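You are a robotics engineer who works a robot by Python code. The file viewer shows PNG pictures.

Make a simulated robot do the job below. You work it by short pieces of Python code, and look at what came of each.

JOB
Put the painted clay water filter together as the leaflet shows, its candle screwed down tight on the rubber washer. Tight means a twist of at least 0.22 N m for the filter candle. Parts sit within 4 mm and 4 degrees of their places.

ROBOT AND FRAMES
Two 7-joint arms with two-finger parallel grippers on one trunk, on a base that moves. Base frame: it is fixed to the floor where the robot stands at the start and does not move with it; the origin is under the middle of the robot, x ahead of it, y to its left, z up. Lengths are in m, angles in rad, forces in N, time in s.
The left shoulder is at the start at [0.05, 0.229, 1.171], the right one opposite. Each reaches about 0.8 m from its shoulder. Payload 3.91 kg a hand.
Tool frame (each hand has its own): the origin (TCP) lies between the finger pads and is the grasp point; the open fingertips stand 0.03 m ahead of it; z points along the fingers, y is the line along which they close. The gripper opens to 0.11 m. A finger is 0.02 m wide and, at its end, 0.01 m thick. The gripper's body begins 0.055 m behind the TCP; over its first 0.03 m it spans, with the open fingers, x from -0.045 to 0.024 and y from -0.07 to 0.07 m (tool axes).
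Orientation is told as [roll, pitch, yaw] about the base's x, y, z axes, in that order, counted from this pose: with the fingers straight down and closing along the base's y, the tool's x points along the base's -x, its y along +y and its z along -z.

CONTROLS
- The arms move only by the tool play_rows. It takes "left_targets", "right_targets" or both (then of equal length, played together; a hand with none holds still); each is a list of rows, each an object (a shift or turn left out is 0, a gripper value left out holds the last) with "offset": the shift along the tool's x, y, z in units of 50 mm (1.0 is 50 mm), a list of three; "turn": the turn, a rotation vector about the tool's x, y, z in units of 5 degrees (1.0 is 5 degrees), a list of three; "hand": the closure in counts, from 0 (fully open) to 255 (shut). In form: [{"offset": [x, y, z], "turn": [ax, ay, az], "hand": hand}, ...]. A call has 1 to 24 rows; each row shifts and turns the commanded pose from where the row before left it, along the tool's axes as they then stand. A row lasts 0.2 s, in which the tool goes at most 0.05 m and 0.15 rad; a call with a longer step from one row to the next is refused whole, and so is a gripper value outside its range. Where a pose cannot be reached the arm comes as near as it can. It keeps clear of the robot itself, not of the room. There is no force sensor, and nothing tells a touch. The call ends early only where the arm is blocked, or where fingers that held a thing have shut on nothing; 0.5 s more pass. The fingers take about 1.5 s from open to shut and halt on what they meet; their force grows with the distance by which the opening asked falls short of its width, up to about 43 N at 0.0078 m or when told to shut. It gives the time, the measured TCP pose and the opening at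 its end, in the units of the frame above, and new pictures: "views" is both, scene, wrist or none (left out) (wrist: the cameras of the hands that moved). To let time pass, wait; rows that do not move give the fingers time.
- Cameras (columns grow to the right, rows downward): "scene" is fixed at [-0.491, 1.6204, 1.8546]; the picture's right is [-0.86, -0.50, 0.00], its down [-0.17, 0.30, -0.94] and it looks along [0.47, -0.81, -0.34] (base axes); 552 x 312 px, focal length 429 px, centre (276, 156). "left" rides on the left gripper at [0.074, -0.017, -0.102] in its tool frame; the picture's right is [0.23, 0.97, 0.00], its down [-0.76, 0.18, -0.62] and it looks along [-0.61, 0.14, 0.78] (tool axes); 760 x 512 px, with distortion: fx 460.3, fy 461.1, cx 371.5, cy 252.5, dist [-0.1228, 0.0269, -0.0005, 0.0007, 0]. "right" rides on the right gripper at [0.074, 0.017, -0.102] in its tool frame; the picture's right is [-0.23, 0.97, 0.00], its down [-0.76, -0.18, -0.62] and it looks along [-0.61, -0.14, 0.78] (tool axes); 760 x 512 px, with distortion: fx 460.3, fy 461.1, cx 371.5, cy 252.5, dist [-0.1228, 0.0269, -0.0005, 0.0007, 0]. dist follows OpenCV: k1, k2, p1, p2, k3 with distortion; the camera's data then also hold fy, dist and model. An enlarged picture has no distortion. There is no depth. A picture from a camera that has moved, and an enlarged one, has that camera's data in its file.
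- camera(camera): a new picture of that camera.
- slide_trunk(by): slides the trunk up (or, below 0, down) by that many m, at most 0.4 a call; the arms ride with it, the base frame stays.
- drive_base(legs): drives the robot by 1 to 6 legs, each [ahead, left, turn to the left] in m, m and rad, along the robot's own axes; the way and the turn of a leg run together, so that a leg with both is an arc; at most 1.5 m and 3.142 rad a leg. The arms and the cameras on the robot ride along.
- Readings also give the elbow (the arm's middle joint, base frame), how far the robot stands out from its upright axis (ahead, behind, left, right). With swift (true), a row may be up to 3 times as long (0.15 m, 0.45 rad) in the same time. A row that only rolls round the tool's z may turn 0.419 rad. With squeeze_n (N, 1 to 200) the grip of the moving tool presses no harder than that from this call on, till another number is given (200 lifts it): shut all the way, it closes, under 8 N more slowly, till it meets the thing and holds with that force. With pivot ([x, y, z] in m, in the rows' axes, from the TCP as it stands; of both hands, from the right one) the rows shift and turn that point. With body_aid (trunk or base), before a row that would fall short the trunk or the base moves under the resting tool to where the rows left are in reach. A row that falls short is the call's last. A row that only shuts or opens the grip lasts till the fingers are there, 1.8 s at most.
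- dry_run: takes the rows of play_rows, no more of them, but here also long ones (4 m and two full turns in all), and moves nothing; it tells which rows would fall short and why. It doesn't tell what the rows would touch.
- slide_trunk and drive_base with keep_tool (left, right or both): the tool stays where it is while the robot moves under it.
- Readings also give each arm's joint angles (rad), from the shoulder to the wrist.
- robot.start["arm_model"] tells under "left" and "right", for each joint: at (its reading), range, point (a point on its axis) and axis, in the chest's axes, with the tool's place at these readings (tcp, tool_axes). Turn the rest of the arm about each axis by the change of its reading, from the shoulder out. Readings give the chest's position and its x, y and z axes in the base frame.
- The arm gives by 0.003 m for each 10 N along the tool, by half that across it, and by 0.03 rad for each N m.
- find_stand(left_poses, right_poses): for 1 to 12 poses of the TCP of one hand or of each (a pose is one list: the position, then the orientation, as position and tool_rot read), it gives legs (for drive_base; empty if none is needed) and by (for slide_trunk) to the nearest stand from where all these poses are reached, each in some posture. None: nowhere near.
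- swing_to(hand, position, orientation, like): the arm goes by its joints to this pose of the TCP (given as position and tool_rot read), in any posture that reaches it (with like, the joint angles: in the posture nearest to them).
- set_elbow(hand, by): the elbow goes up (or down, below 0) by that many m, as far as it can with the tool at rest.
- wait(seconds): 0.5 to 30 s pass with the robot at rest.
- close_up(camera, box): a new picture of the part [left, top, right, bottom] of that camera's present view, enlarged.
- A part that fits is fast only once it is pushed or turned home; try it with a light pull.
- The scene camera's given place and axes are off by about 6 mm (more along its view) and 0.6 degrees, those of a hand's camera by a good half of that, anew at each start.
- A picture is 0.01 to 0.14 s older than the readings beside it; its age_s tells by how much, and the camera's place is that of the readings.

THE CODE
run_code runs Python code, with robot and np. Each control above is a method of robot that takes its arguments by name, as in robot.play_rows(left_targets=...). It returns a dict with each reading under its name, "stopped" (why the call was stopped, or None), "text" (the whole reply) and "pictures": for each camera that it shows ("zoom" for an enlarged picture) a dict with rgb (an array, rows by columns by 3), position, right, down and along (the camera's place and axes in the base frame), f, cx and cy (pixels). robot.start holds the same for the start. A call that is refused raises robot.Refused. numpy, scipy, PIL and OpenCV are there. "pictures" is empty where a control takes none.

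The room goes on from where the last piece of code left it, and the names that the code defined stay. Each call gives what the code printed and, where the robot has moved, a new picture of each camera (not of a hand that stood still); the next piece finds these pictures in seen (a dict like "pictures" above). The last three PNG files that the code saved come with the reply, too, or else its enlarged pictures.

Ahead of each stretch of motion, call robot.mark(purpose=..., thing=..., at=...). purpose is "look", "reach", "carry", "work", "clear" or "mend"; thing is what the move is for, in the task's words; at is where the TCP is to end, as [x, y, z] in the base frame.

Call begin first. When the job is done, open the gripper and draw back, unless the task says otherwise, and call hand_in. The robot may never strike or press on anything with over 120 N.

Request:
begin()

```text
The code runs in /workdir/runs/start0.
time: 0.0
left_position: [0.3942, 0.1326, 1.1769]
left_tool_rot: [-0.002, 0.0, 0.003]
left_grip_width: 0.1098
left_joint angles: [1.946, 0.637, -1.395, 1.81, -1.166, 1.871, -1.878]
left_elbow: [0.2912, 0.3966, 1.2714]
right_position: [0.3927, -0.1383, 1.2186]
right_tool_rot: [-0.001, -0.001, 0.0]
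right_grip_width: 0.1101
right_joint angles: [1.941, 0.602, -1.262, 1.728, -1.15, 2.011, -1.871]
right_elbow: [0.2955, -0.3897, 1.2716]
trunk travel left (down, up): [-0.391, 0.112]
robot x, y, heading: [0.0008, -0.003, 0.002]
stands out: [0.44, 0.295, 0.461, 0.457]
chest position: [0.0007, -0.0006, 1.1713]
chest axes: [[1.0, 0.0, 0.0], [0.0, 1.0, 0.0], [0.0, 0.0, 1.0]]
at 0 s; pictures: scene, right, left
```

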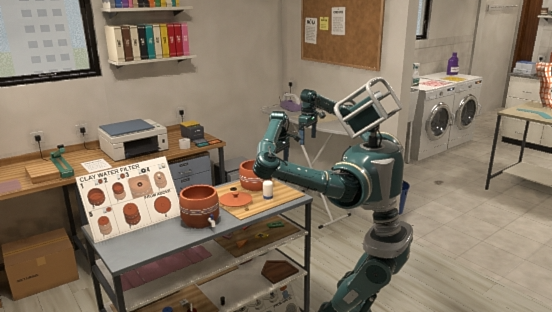

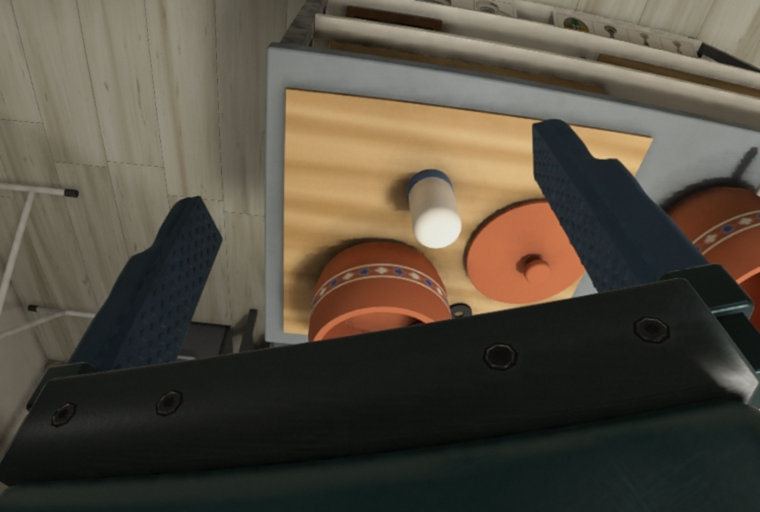

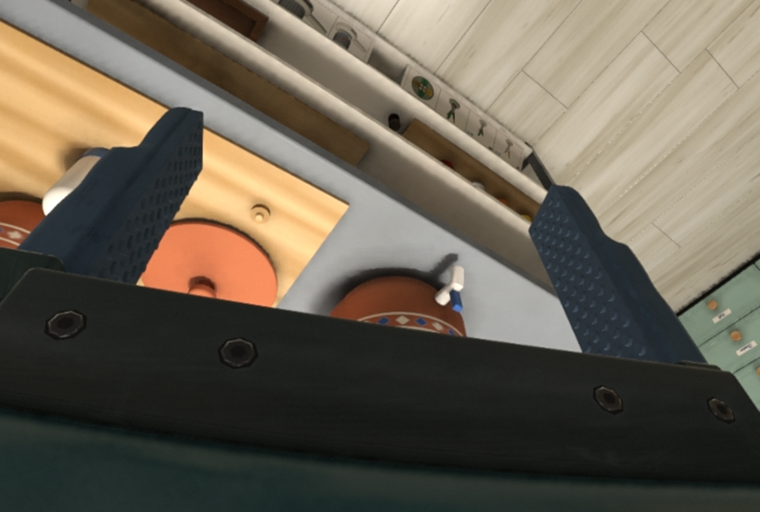

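```python
from PIL import Image
def save(p,name):
    Image.fromarray(p['rgb']).save(name)
r=robot.close_up(camera='scene',box=[70,150,190,250]); z=r['pictures']['zoom']; print({k:v for k,v in z.items() if k!='rgb'}, z['rgb'].shape); save(z,'a.png')
r=robot.close_up(camera='scene',box=[170,150,290,240]); z=r['pictures']['zoom']; save(z,'b.png')
print(r['text'])
print(robot.start.keys()); print(robot.start['arm_model'])
```

```text
{'position': array([-0.491 ,  1.6204,  1.8546]), 'right': array([-0.8639, -0.5036,  0.    ]), 'down': array([-0.1732,  0.2971, -0.939 ]), 'along': array([ 0.4729, -0.8112, -0.3439]), 'f': 1337.3, 'cx': 731.5, 'cy': 18.7, 'age_s': 0.039} (312, 552, 3)
3.47 times; it has an f, cx and cy of its own
dict_keys(['stopped', 'text', 'time', 'left_position', 'left_tool_rot', 'left_grip_width', 'left_joint angles', 'left_elbow', 'right_position', 'right_tool_rot', 'right_grip_width', 'right_joint angles', 'right_elbow', 'trunk travel left (down, up)', 'robot x, y, heading', 'stands out', 'chest position', 'chest axes', 'pictures', 'arm_model'])
{'left': {'at': [1.94674, 0.6367, -1.39522, 1.81026, -1.16588, 1.87152, -1.87745], 'range': [[-1.15192, 2.96706], [-0.40143, 2.56563], [-2.56563, 2.56563], [0.03491, 2.51327], [-2.86234, 2.86234], [-2.00713, 2.00713], [-3.00197, 3.00197]], 'point': [[0.05, 0.1646, 0.0], [0.05, 0.229, 0.0], [0.1196, 0.2843, 0.0275], [0.2915, 0.3975, 0.0991], [0.336, 0.3179, 0.1351], [0.3951, 0.1322, 0.1956], [0.3951, 0.1322, 0.1406]], 'axis': [[0.0, -1.0, 0.0], [-0.3671, 0.0, 0.9302], [-0.7479, -0.5945, -0.2952], [0.4581, -0.1405, -0.8777], [-0.2893, 0.9101, -0.2966], [0.953, 0.3029, 0.0002], [-0.0003, 0.0004, 1.0]], 'slides': [False, False, False, False, False, False, False], 'tcp': [0.3951, 0.1321, 0.0056], 'tool_axes': [[-1.0,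 -0.0011, -0.0003], [-0.0011, 1.0, -0.0004], [0.0003, -0.0004, -1.0]]}, 'right': {'at': [1.9415, 0.60284, -1.26275, 1.72857, -1.14965, 2.00992, -1.87152], 'range': [[-1.15192, 2.96706], [-0.40143, 2.56563], [-2.56563, 2.56563], [0.03491, 2.51327], [-2.86234, 2.86234], [-2.00713, 2.00713], [-3.00197, 3.00197]], 'point': [[0.05, -0.1646, 0.0], [0.05, -0.229, 0.0], [0.1214, -0.2817, 0.0278], [0.2959, -0.3891, 0.1021], [0.338, -0.3148, 0.1503], [0.3927, -0.1385, 0.2371], [0.3927, -0.1385, 0.1821]], 'axis': [[0.0, -1.0, 0.0], [0.3623, 0.0, -0.9321], [0.7677, -0.567, 0.2984], [-0.5055, -0.2498, 0.8259], [0.2682, 0.8643, 0.4255], [-0.9551, 0.2963, 0.0001], [0.0, 0.0004, -1.0]], 'slides': [False, False, False, False, False, False, False], 'tcp': [0.3927, -0.1385, 0.0471], 'tool_axes': [[-1.0, 0.0001, 0.0], [0.0001, 1.0, 0.0004], [0.0, 0.0004, -1.0]]}}
at 0 s; pictures: a.png, b.png
```

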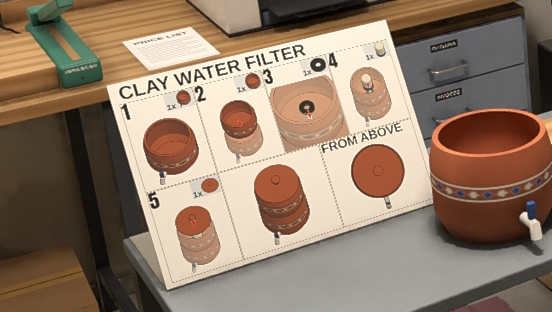

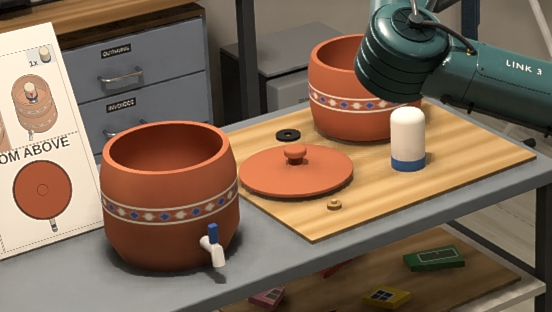

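```python
def zoom(cam,box,name=None,up=2):
    r=robot.close_up(camera=cam,box=box); z=r['pictures']['zoom']
    if name:
        im=Image.fromarray(z['rgb']); im=im.resize((im.width*up,im.height*up),Image.LANCZOS); im.save(name)
    return z
zoom('scene',[76,168,136,206],'a.png'); zoom('scene',[120,158,180,200],'b.png'); zoom('scene',[84,195,150,242],'c.png');
```

```text
at 0 s; pictures: a.png, b.png, c.png
```

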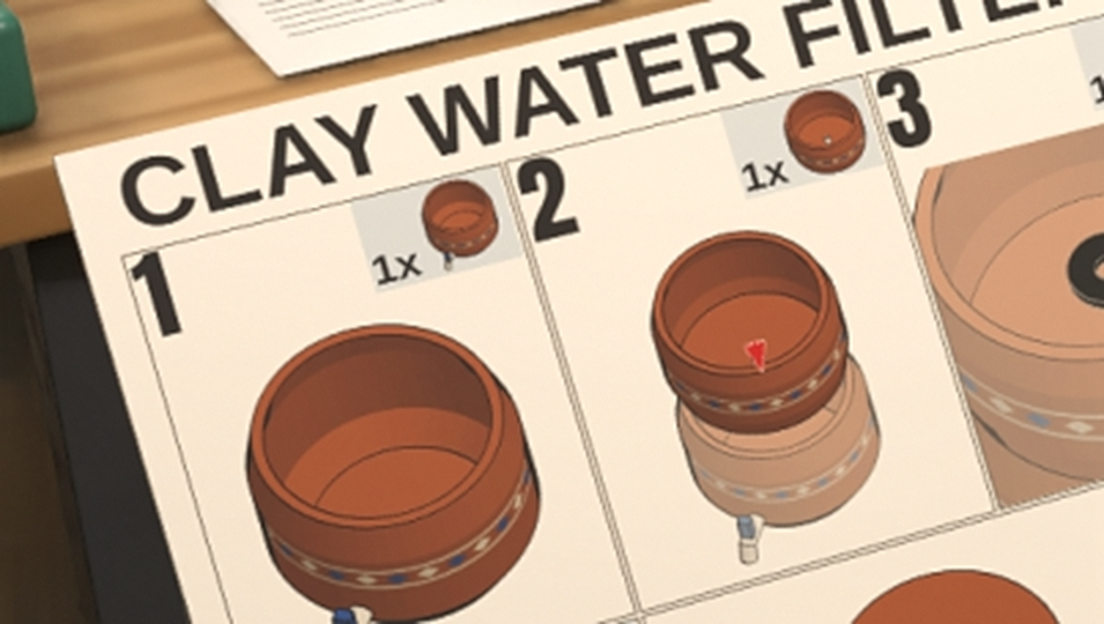

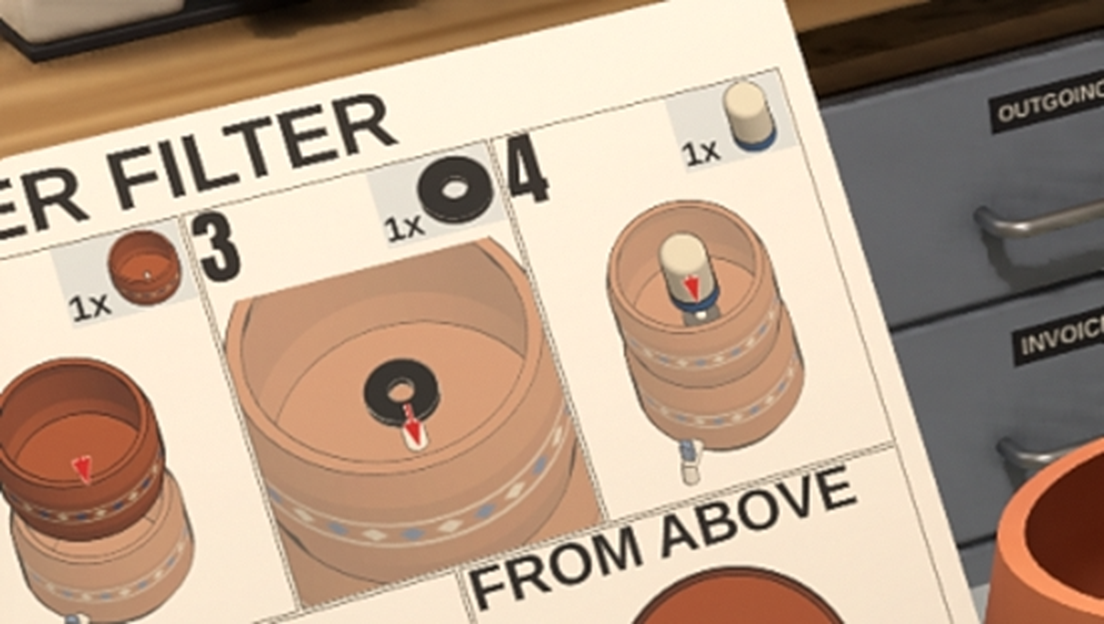

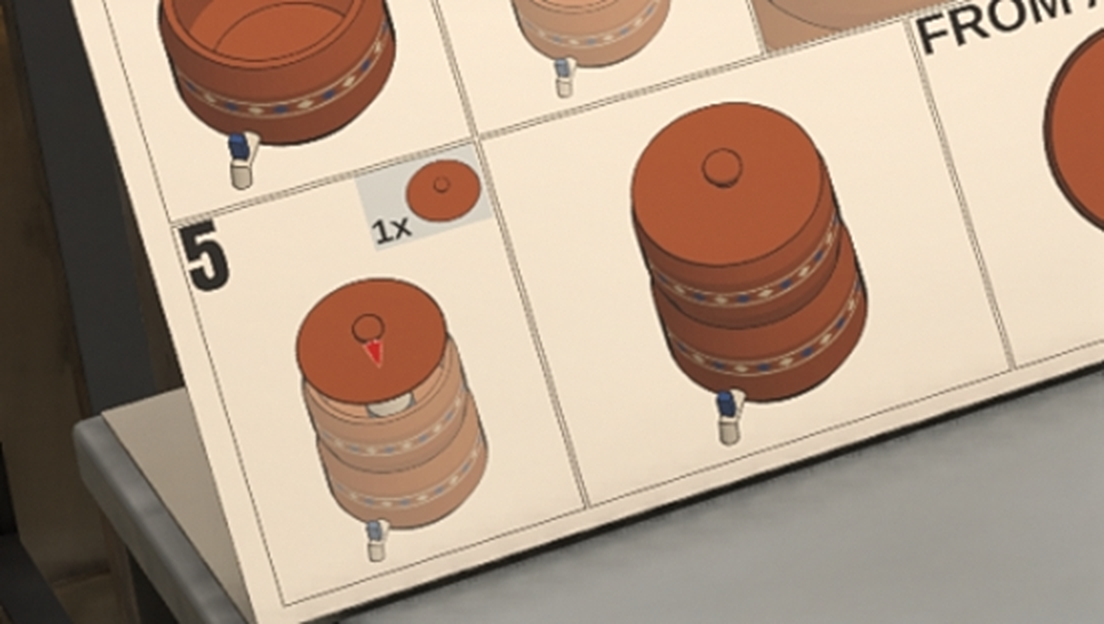

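```python
Z={}
Z['s1']=zoom('scene',[172,178,232,232],'a.png'); Z['s2']=zoom('scene',[215,170,290,218],'b.png'); Z['s3']=zoom('scene',[228,152,290,200],'c.png');
for k,z in Z.items(): print(k,z['f'],z['cx'],z['cy'])
for k in ['left','right']:
    print({a:b for a,b in robot.start['pictures'][k].items() if a!='rgb'})
```

```text
s1 2476.4 703.6 -127.1
s2 2785.9 428.8 -91.0
s3 2785.9 386.5 26.0
{'position': array([0.3228, 0.1151, 1.2788]), 'right': array([-0.2297,  0.9733, -0.0015]), 'down': array([0.7598, 0.1803, 0.6246]), 'along': array([ 0.6082,  0.1423, -0.7809]), 'f': 460.3, 'cx': 371.5, 'cy': 252.5, 'fy': 461.1, 'dist': array([-0.1228,  0.0269, -0.0005,  0.0007,  0.    ]), 'model': 'radial', 'age_s': 0.032}
{'position': array([ 0.3206, -0.1238,  1.3207]), 'right': array([2.283e-01, 9.736e-01, 4.000e-04]), 'down': array([ 0.7623, -0.179 ,  0.6221]), 'along': array([ 0.6057, -0.1418, -0.783 ]), 'f': 460.3, 'cx': 371.5, 'cy': 252.5, 'fy': 461.1, 'dist': array([-0.1228,  0.0269, -0.0005,  0.0007,  0.    ]), 'model': 'radial', 'age_s': 0.03}
at 0 s; pictures: a.png, b.png, c.png
```

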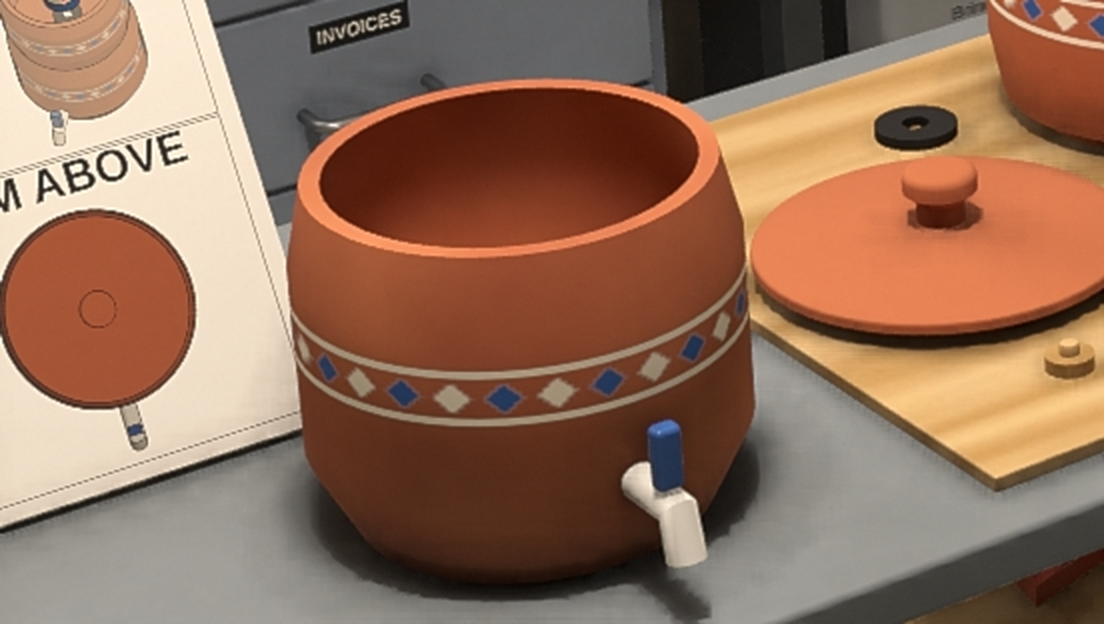

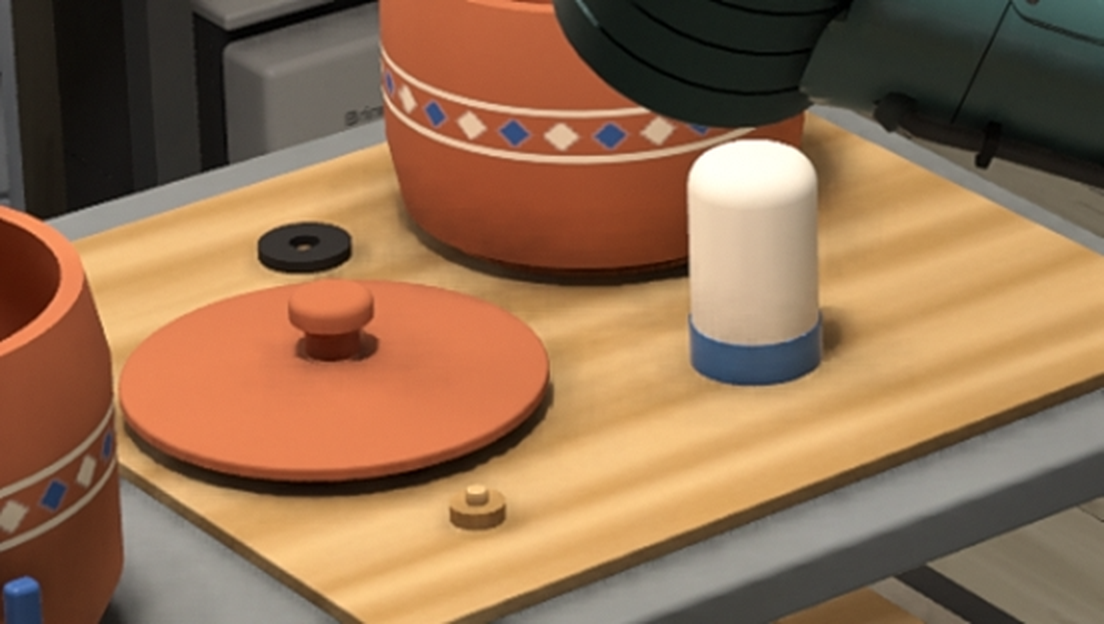

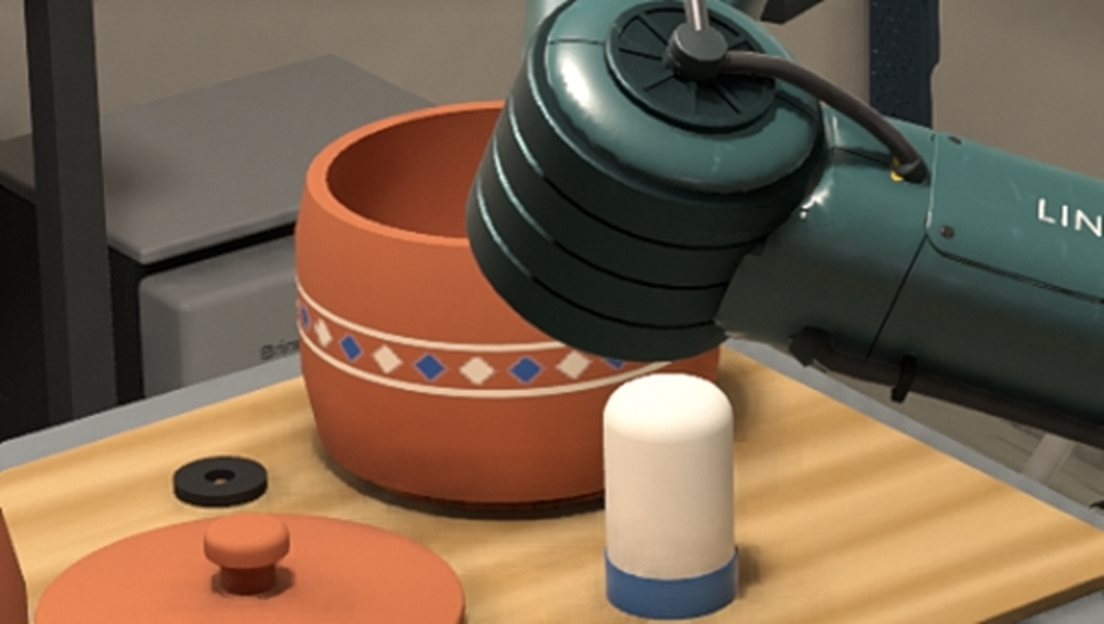

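```python
Z['r1']=zoom('right',[290,150,600,350],'a.png',up=2); Z['l1']=zoom('left',[130,180,350,320],'b.png'); Z['l2']=zoom('left',[300,230,500,350],'c.png');
for k,z in Z.items(): print(k,z['f'],z['cx'],z['cy'],z['rgb'].shape)
```

```text
s1 2476.4 703.6 -127.1 (312, 552, 3)
s2 2785.9 428.8 -91.0 (312, 552, 3)
s3 2785.9 386.5 26.0 (312, 552, 3)
r1 1096.2 196.0 261.3 (511, 760, 3)
l1 1524.0 831.2 263.7 (511, 760, 3)
l2 1727.2 270.5 112.4 (511, 760, 3)
at 0 s; pictures: a.png, b.png, c.png
```

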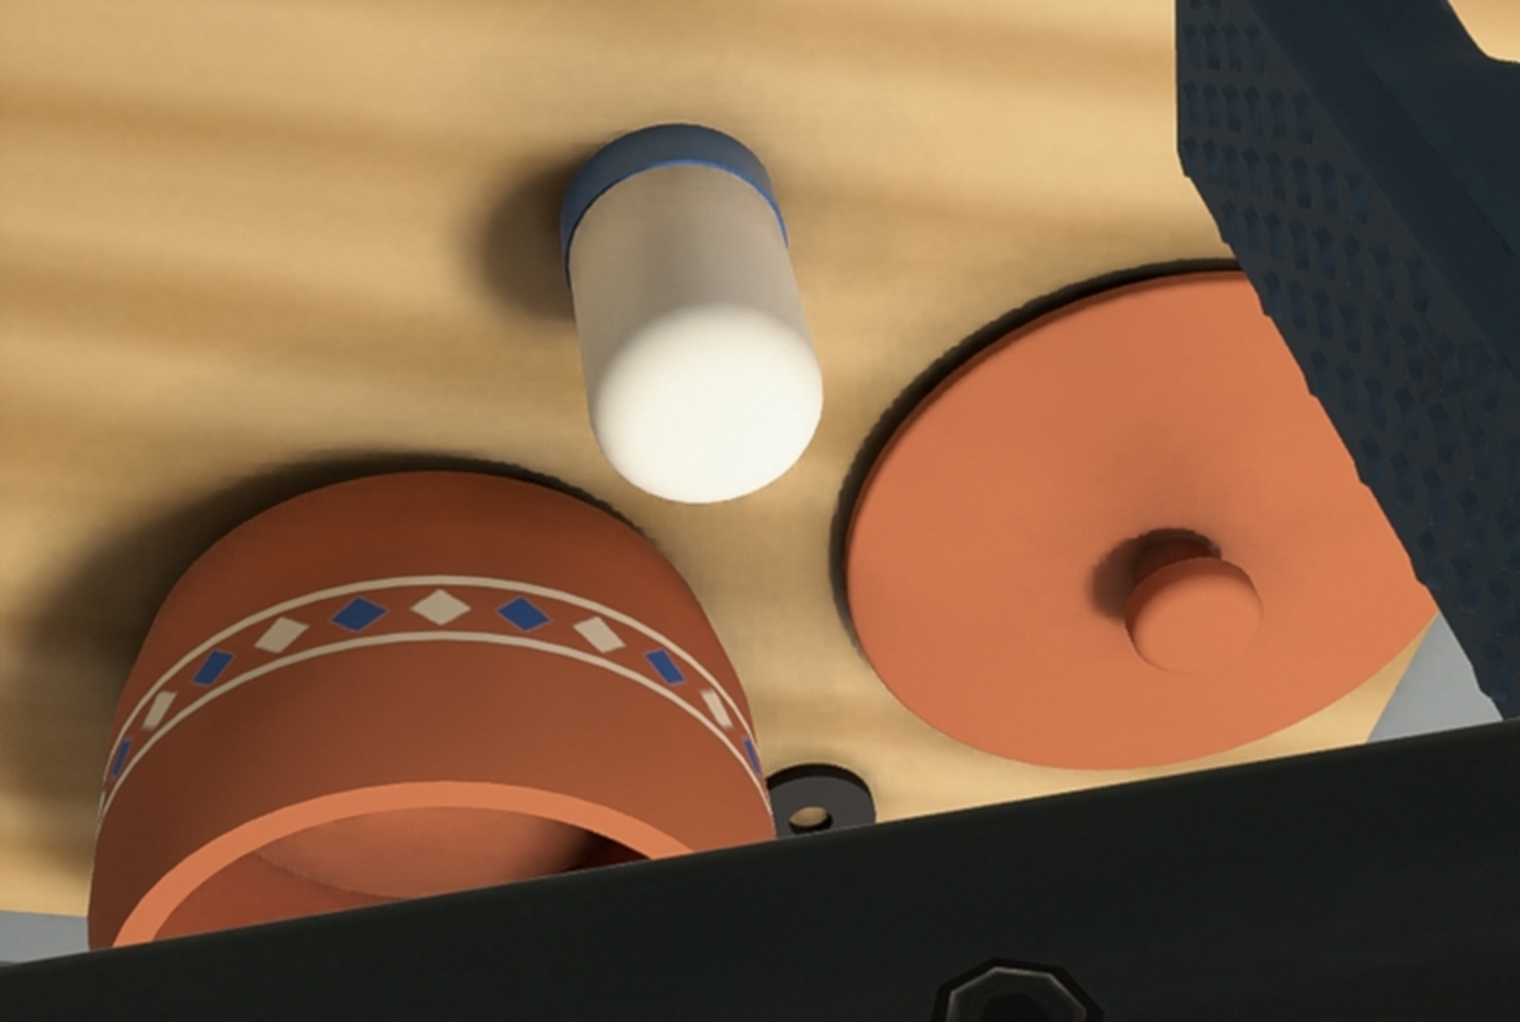

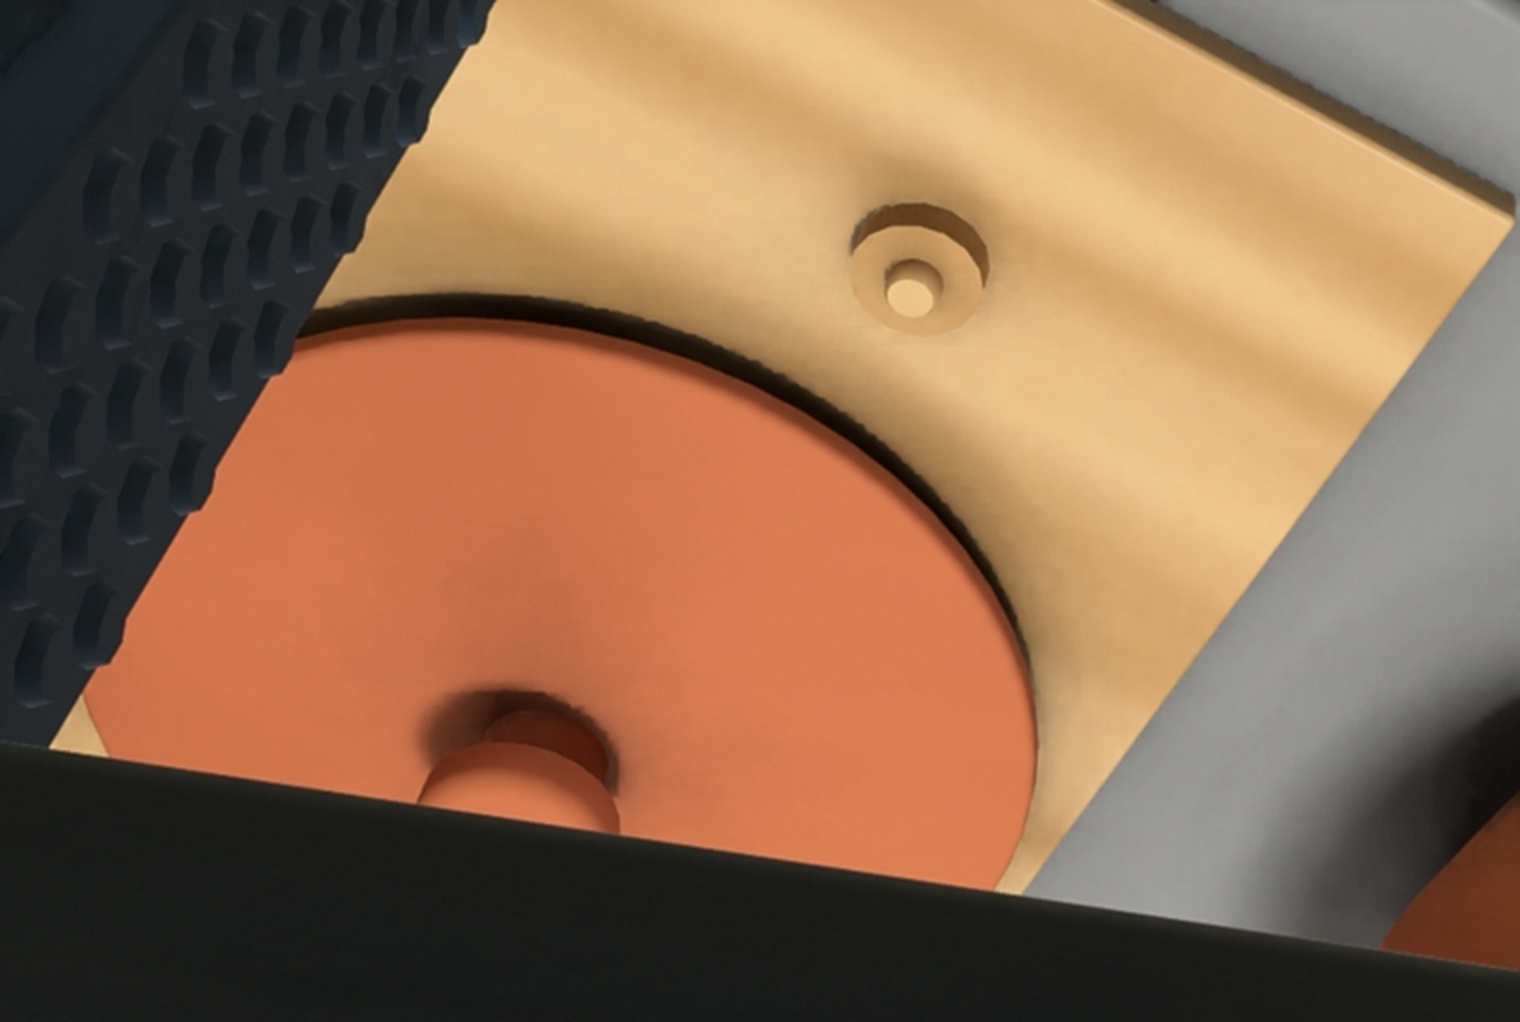

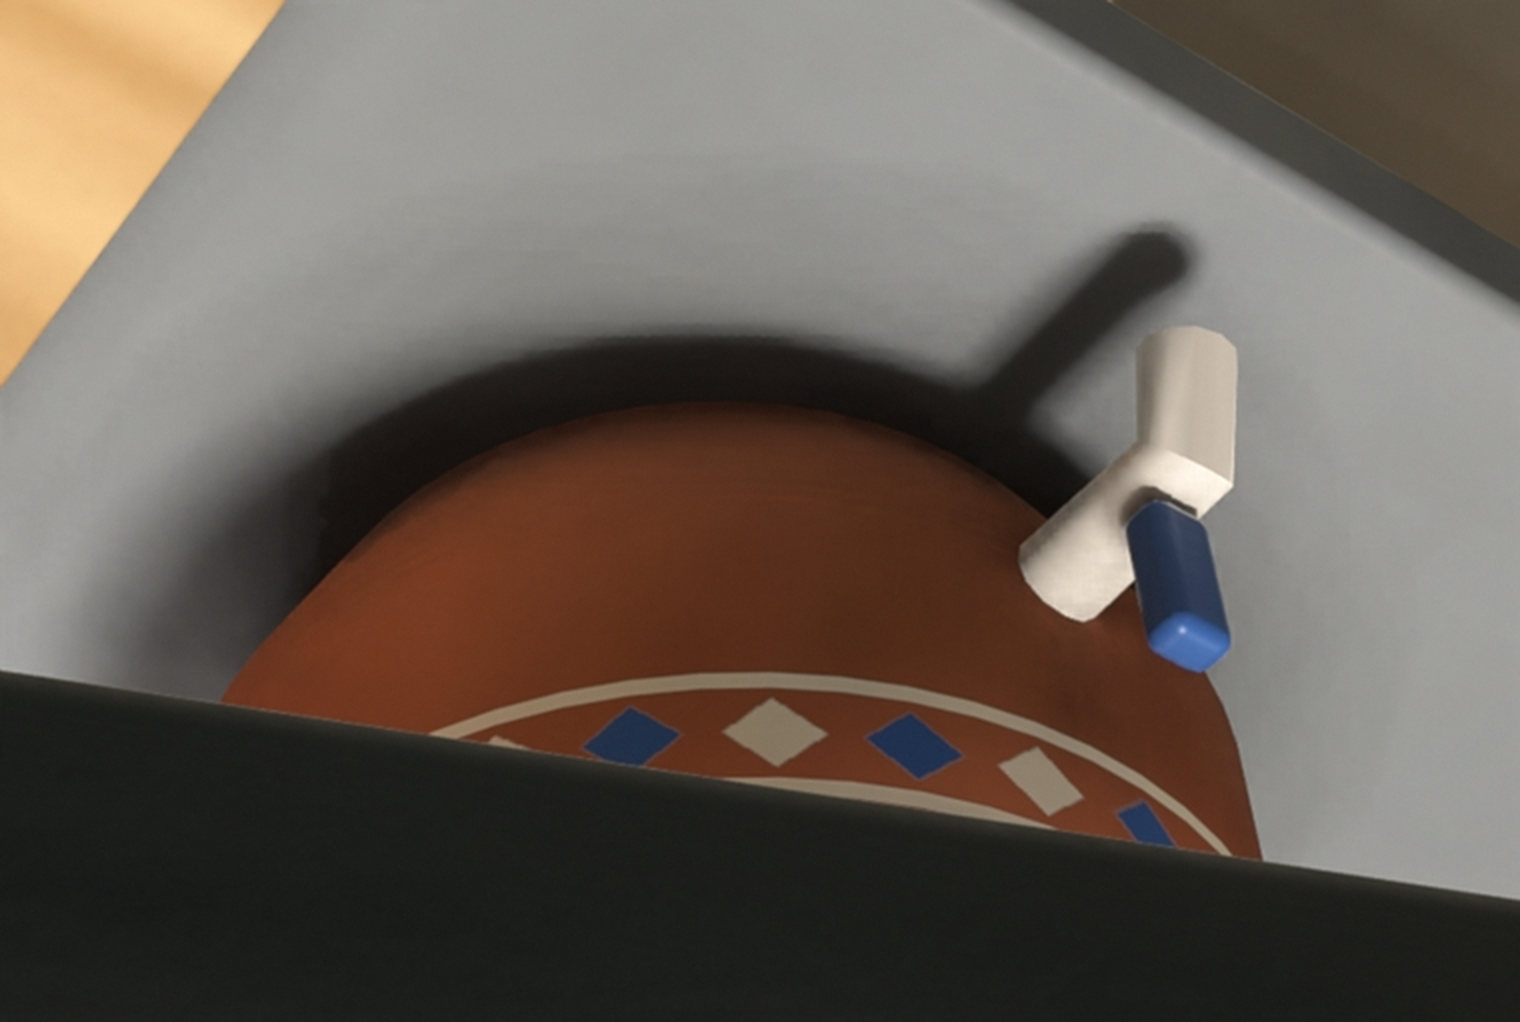

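```python
import cv2
from scipy.spatial.transform import Rotation as Rot
from scipy.optimize import least_squares
np.set_printoptions(precision=4,suppress=True)
def ray(p,u,v):
    if 'dist' in p and p.get('dist') is not None:
        K=np.array([[p['f'],0,p['cx']],[0,p.get('fy',p['f']),p['cy']],[0,0,1]])
        x,y=cv2.undistortPoints(np.array([[[u,v]]],float),K,np.array(p['dist'],float))[0,0]
    else:
        x=(u-p['cx'])/p['f']; y=(v-p['cy'])/p['f']
    d=x*np.array(p['right'])+y*np.array(p['down'])+np.array(p['along'])
    return np.array(p['position'],float), d/np.linalg.norm(d)
def proj(p,P):
    P=np.atleast_2d(P)-np.array(p['position'])
    X=P@np.array(p['right']);Y=P@np.array(p['down']);Zc=P@np.array(p['along'])
    x=X/Zc;y=Y/Zc
    if 'dist' in p and p.get('dist') is not None:
        k1,k2,p1,p2,k3=p['dist']; r2=x*x+y*y; s=1+k1*r2+k2*r2*r2+k3*r2**3
        x,y=x*s+2*p1*x*y+p2*(r2+2*x*x), y*s+p1*(r2+2*y*y)+2*p2*x*y
    return np.stack([p['f']*x+p['cx'],p.get('fy',p['f'])*y+p['cy']],1)
def tri(obs):
    A=np.zeros((3,3));b=np.zeros(3);R=[]
    for p,u,v in obs:
        o,d=ray(p,u,v);M=np.eye(3)-np.outer(d,d);A+=M;b+=M@o;R.append((o,d))
    X=np.linalg.solve(A,b)
    return X,[round(float(np.linalg.norm(np.cross(X-o,d))),4) for o,d in R]
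def onz(p,u,v,z):
    o,d=ray(p,u,v);return o+d*(z-o[2])/d[2]
print('peg',tri([(Z['s2'],238,245),(Z['l1'],455,148)]))
print('corner',tri([(Z['s1'],499,242),(Z['l1'],756,112)]))
print('knob',tri([(Z['s2'],165.5,148),(Z['r1'],597.5,311)]))
print('washer',tri([(Z['s2'],152,120.5),(Z['r1'],405.5,410)]))
print('candle',tri([(Z['s2'],376,80),(Z['r1'],354,210)]))
```

```text
peg (array([0.5922, 0.0625, 0.8971]), [0.0087, 0.0087])
corner (array([0.5705, 0.1488, 0.8769]), [0.01, 0.01])
knob (array([ 0.7055, -0.0137,  0.9163]), [0.0022, 0.0022])
washer (array([ 0.7898, -0.1115,  0.8825]), [0.0021, 0.0021])
candle (array([ 0.5784, -0.1218,  0.9644]), [0.0055, 0.0055])
at 0 s; pictures: none, as the robot has not moved
```

```python
Z['r2']=zoom('right',[560,90,760,290],'a.png',up=2); Z['r3']=zoom('right',[250,30,400,130],'b.png'); Z['l3']=zoom('left',[0,120,200,260],'c.png');
for k,z in Z.items(): print(k,z['f'],z['cx'],z['cy'],z['rgb'].shape)
```

```text
s1 2476.4 703.6 -127.1 (312, 552, 3)
s2 2785.9 428.8 -91.0 (312, 552, 3)
s3 2785.9 386.5 26.0 (312, 552, 3)
r1 1096.2 196.0 261.3 (511, 760, 3)
l1 1524.0 831.2 263.7 (511, 760, 3)
l2 1727.2 270.5 112.4 (511, 760, 3)
r2 1067.7 -265.0 415.4 (511, 760, 3)
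r3 2193.6 611.3 1098.7 (511, 760, 3)
l3 1499.7 1328.8 477.8 (511, 760, 3)
at 0 s; pictures: a.png, b.png, c.png
```

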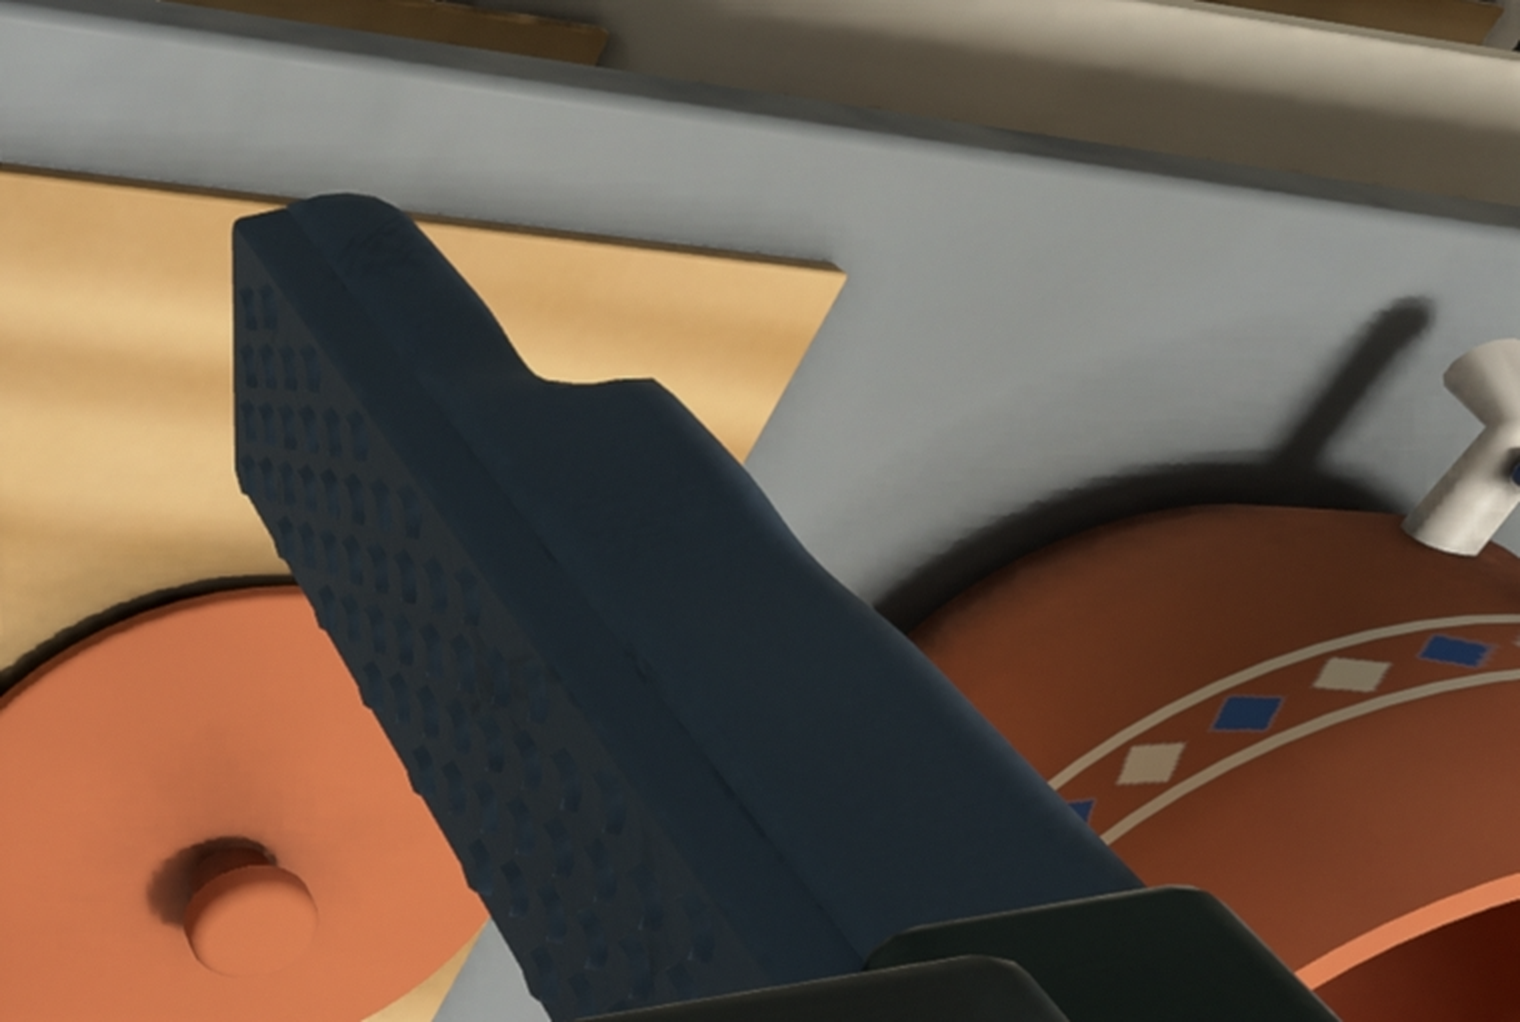

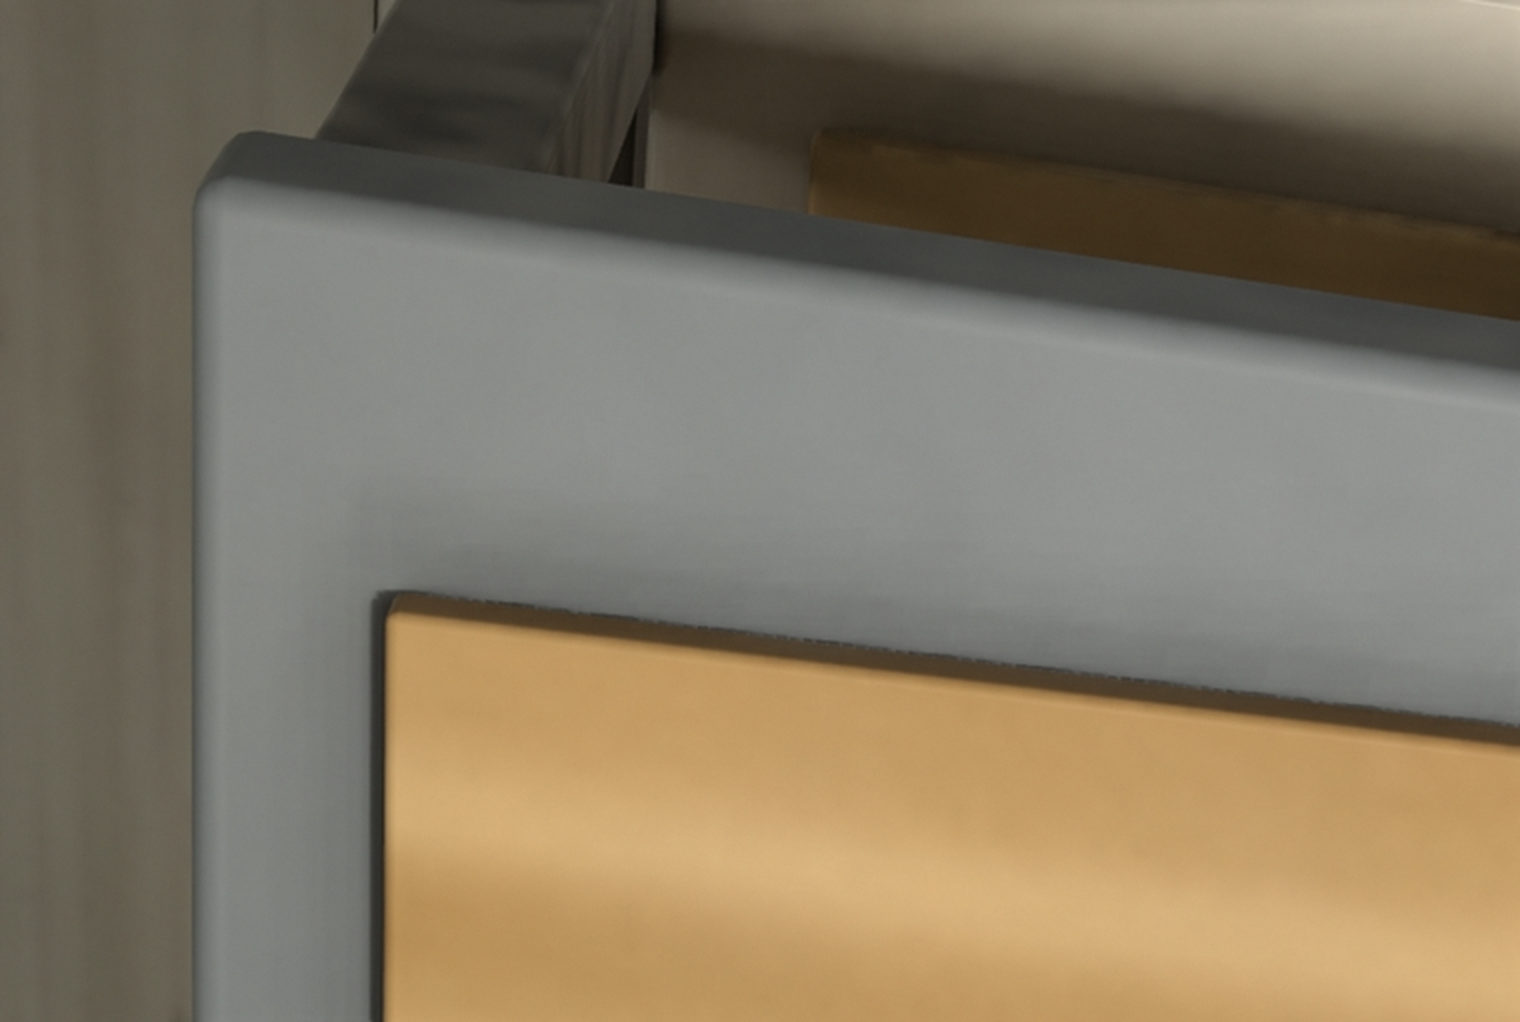

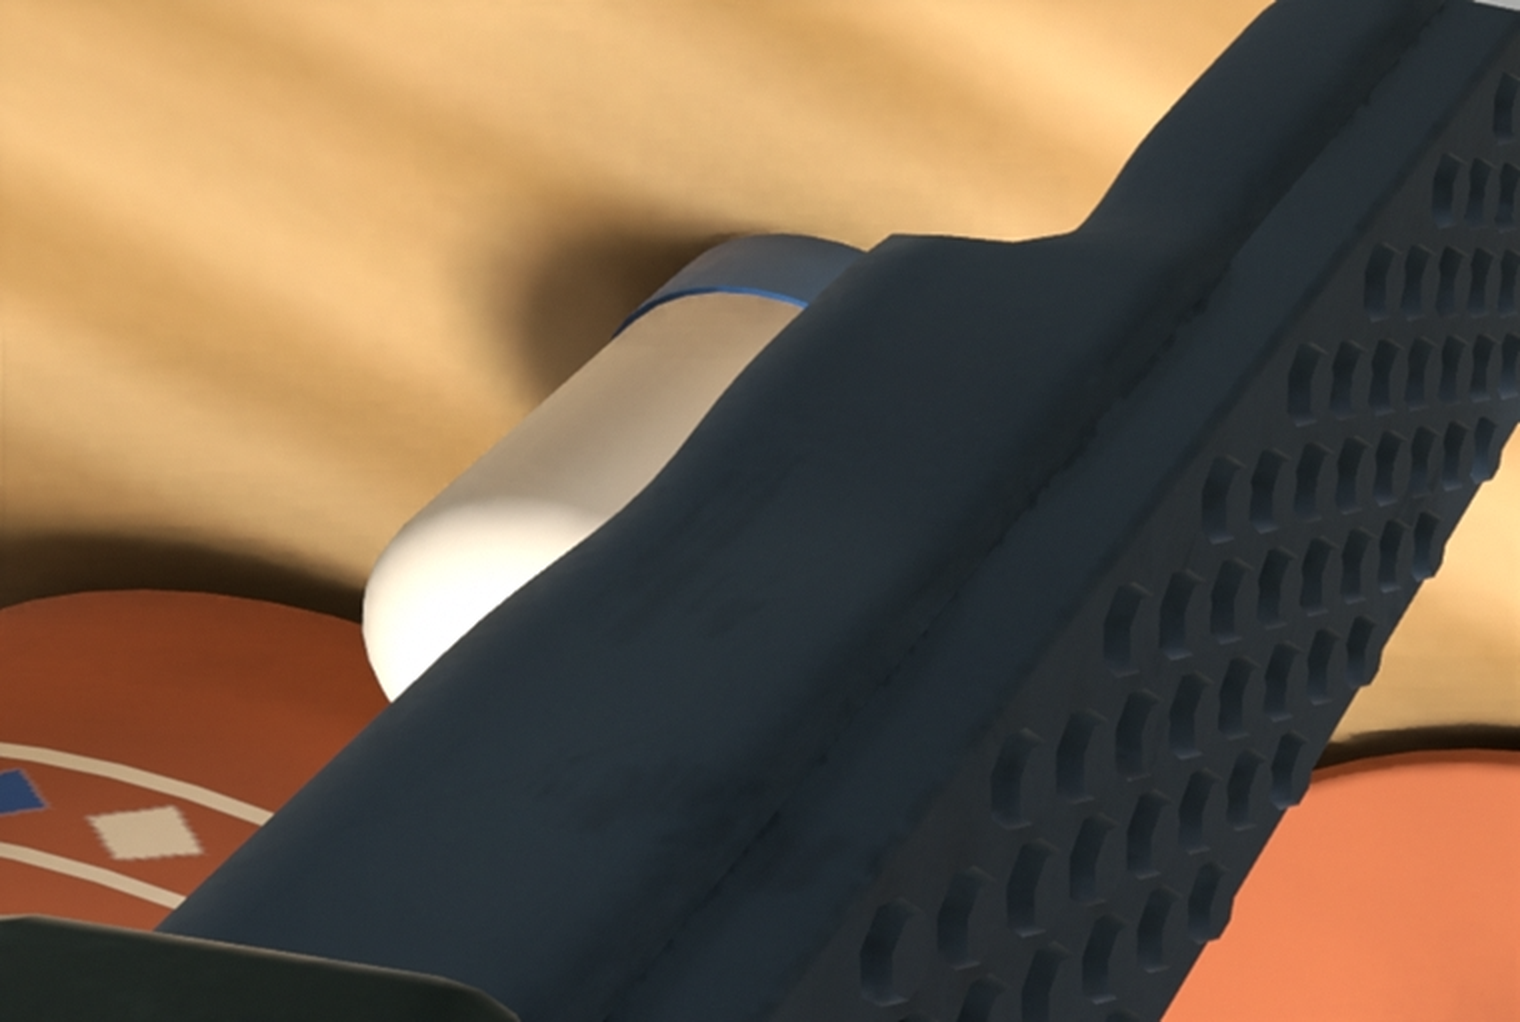

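```python
Z['s4']=zoom('scene',[250,170,320,215],'a.png',up=2); Z['r4']=zoom('right',[250,270,370,350],'b.png'); Z['s5']=zoom('scene',[60,150,330,312],'c.png');
```

```text
at 0 s; pictures: a.png, b.png, c.png
```

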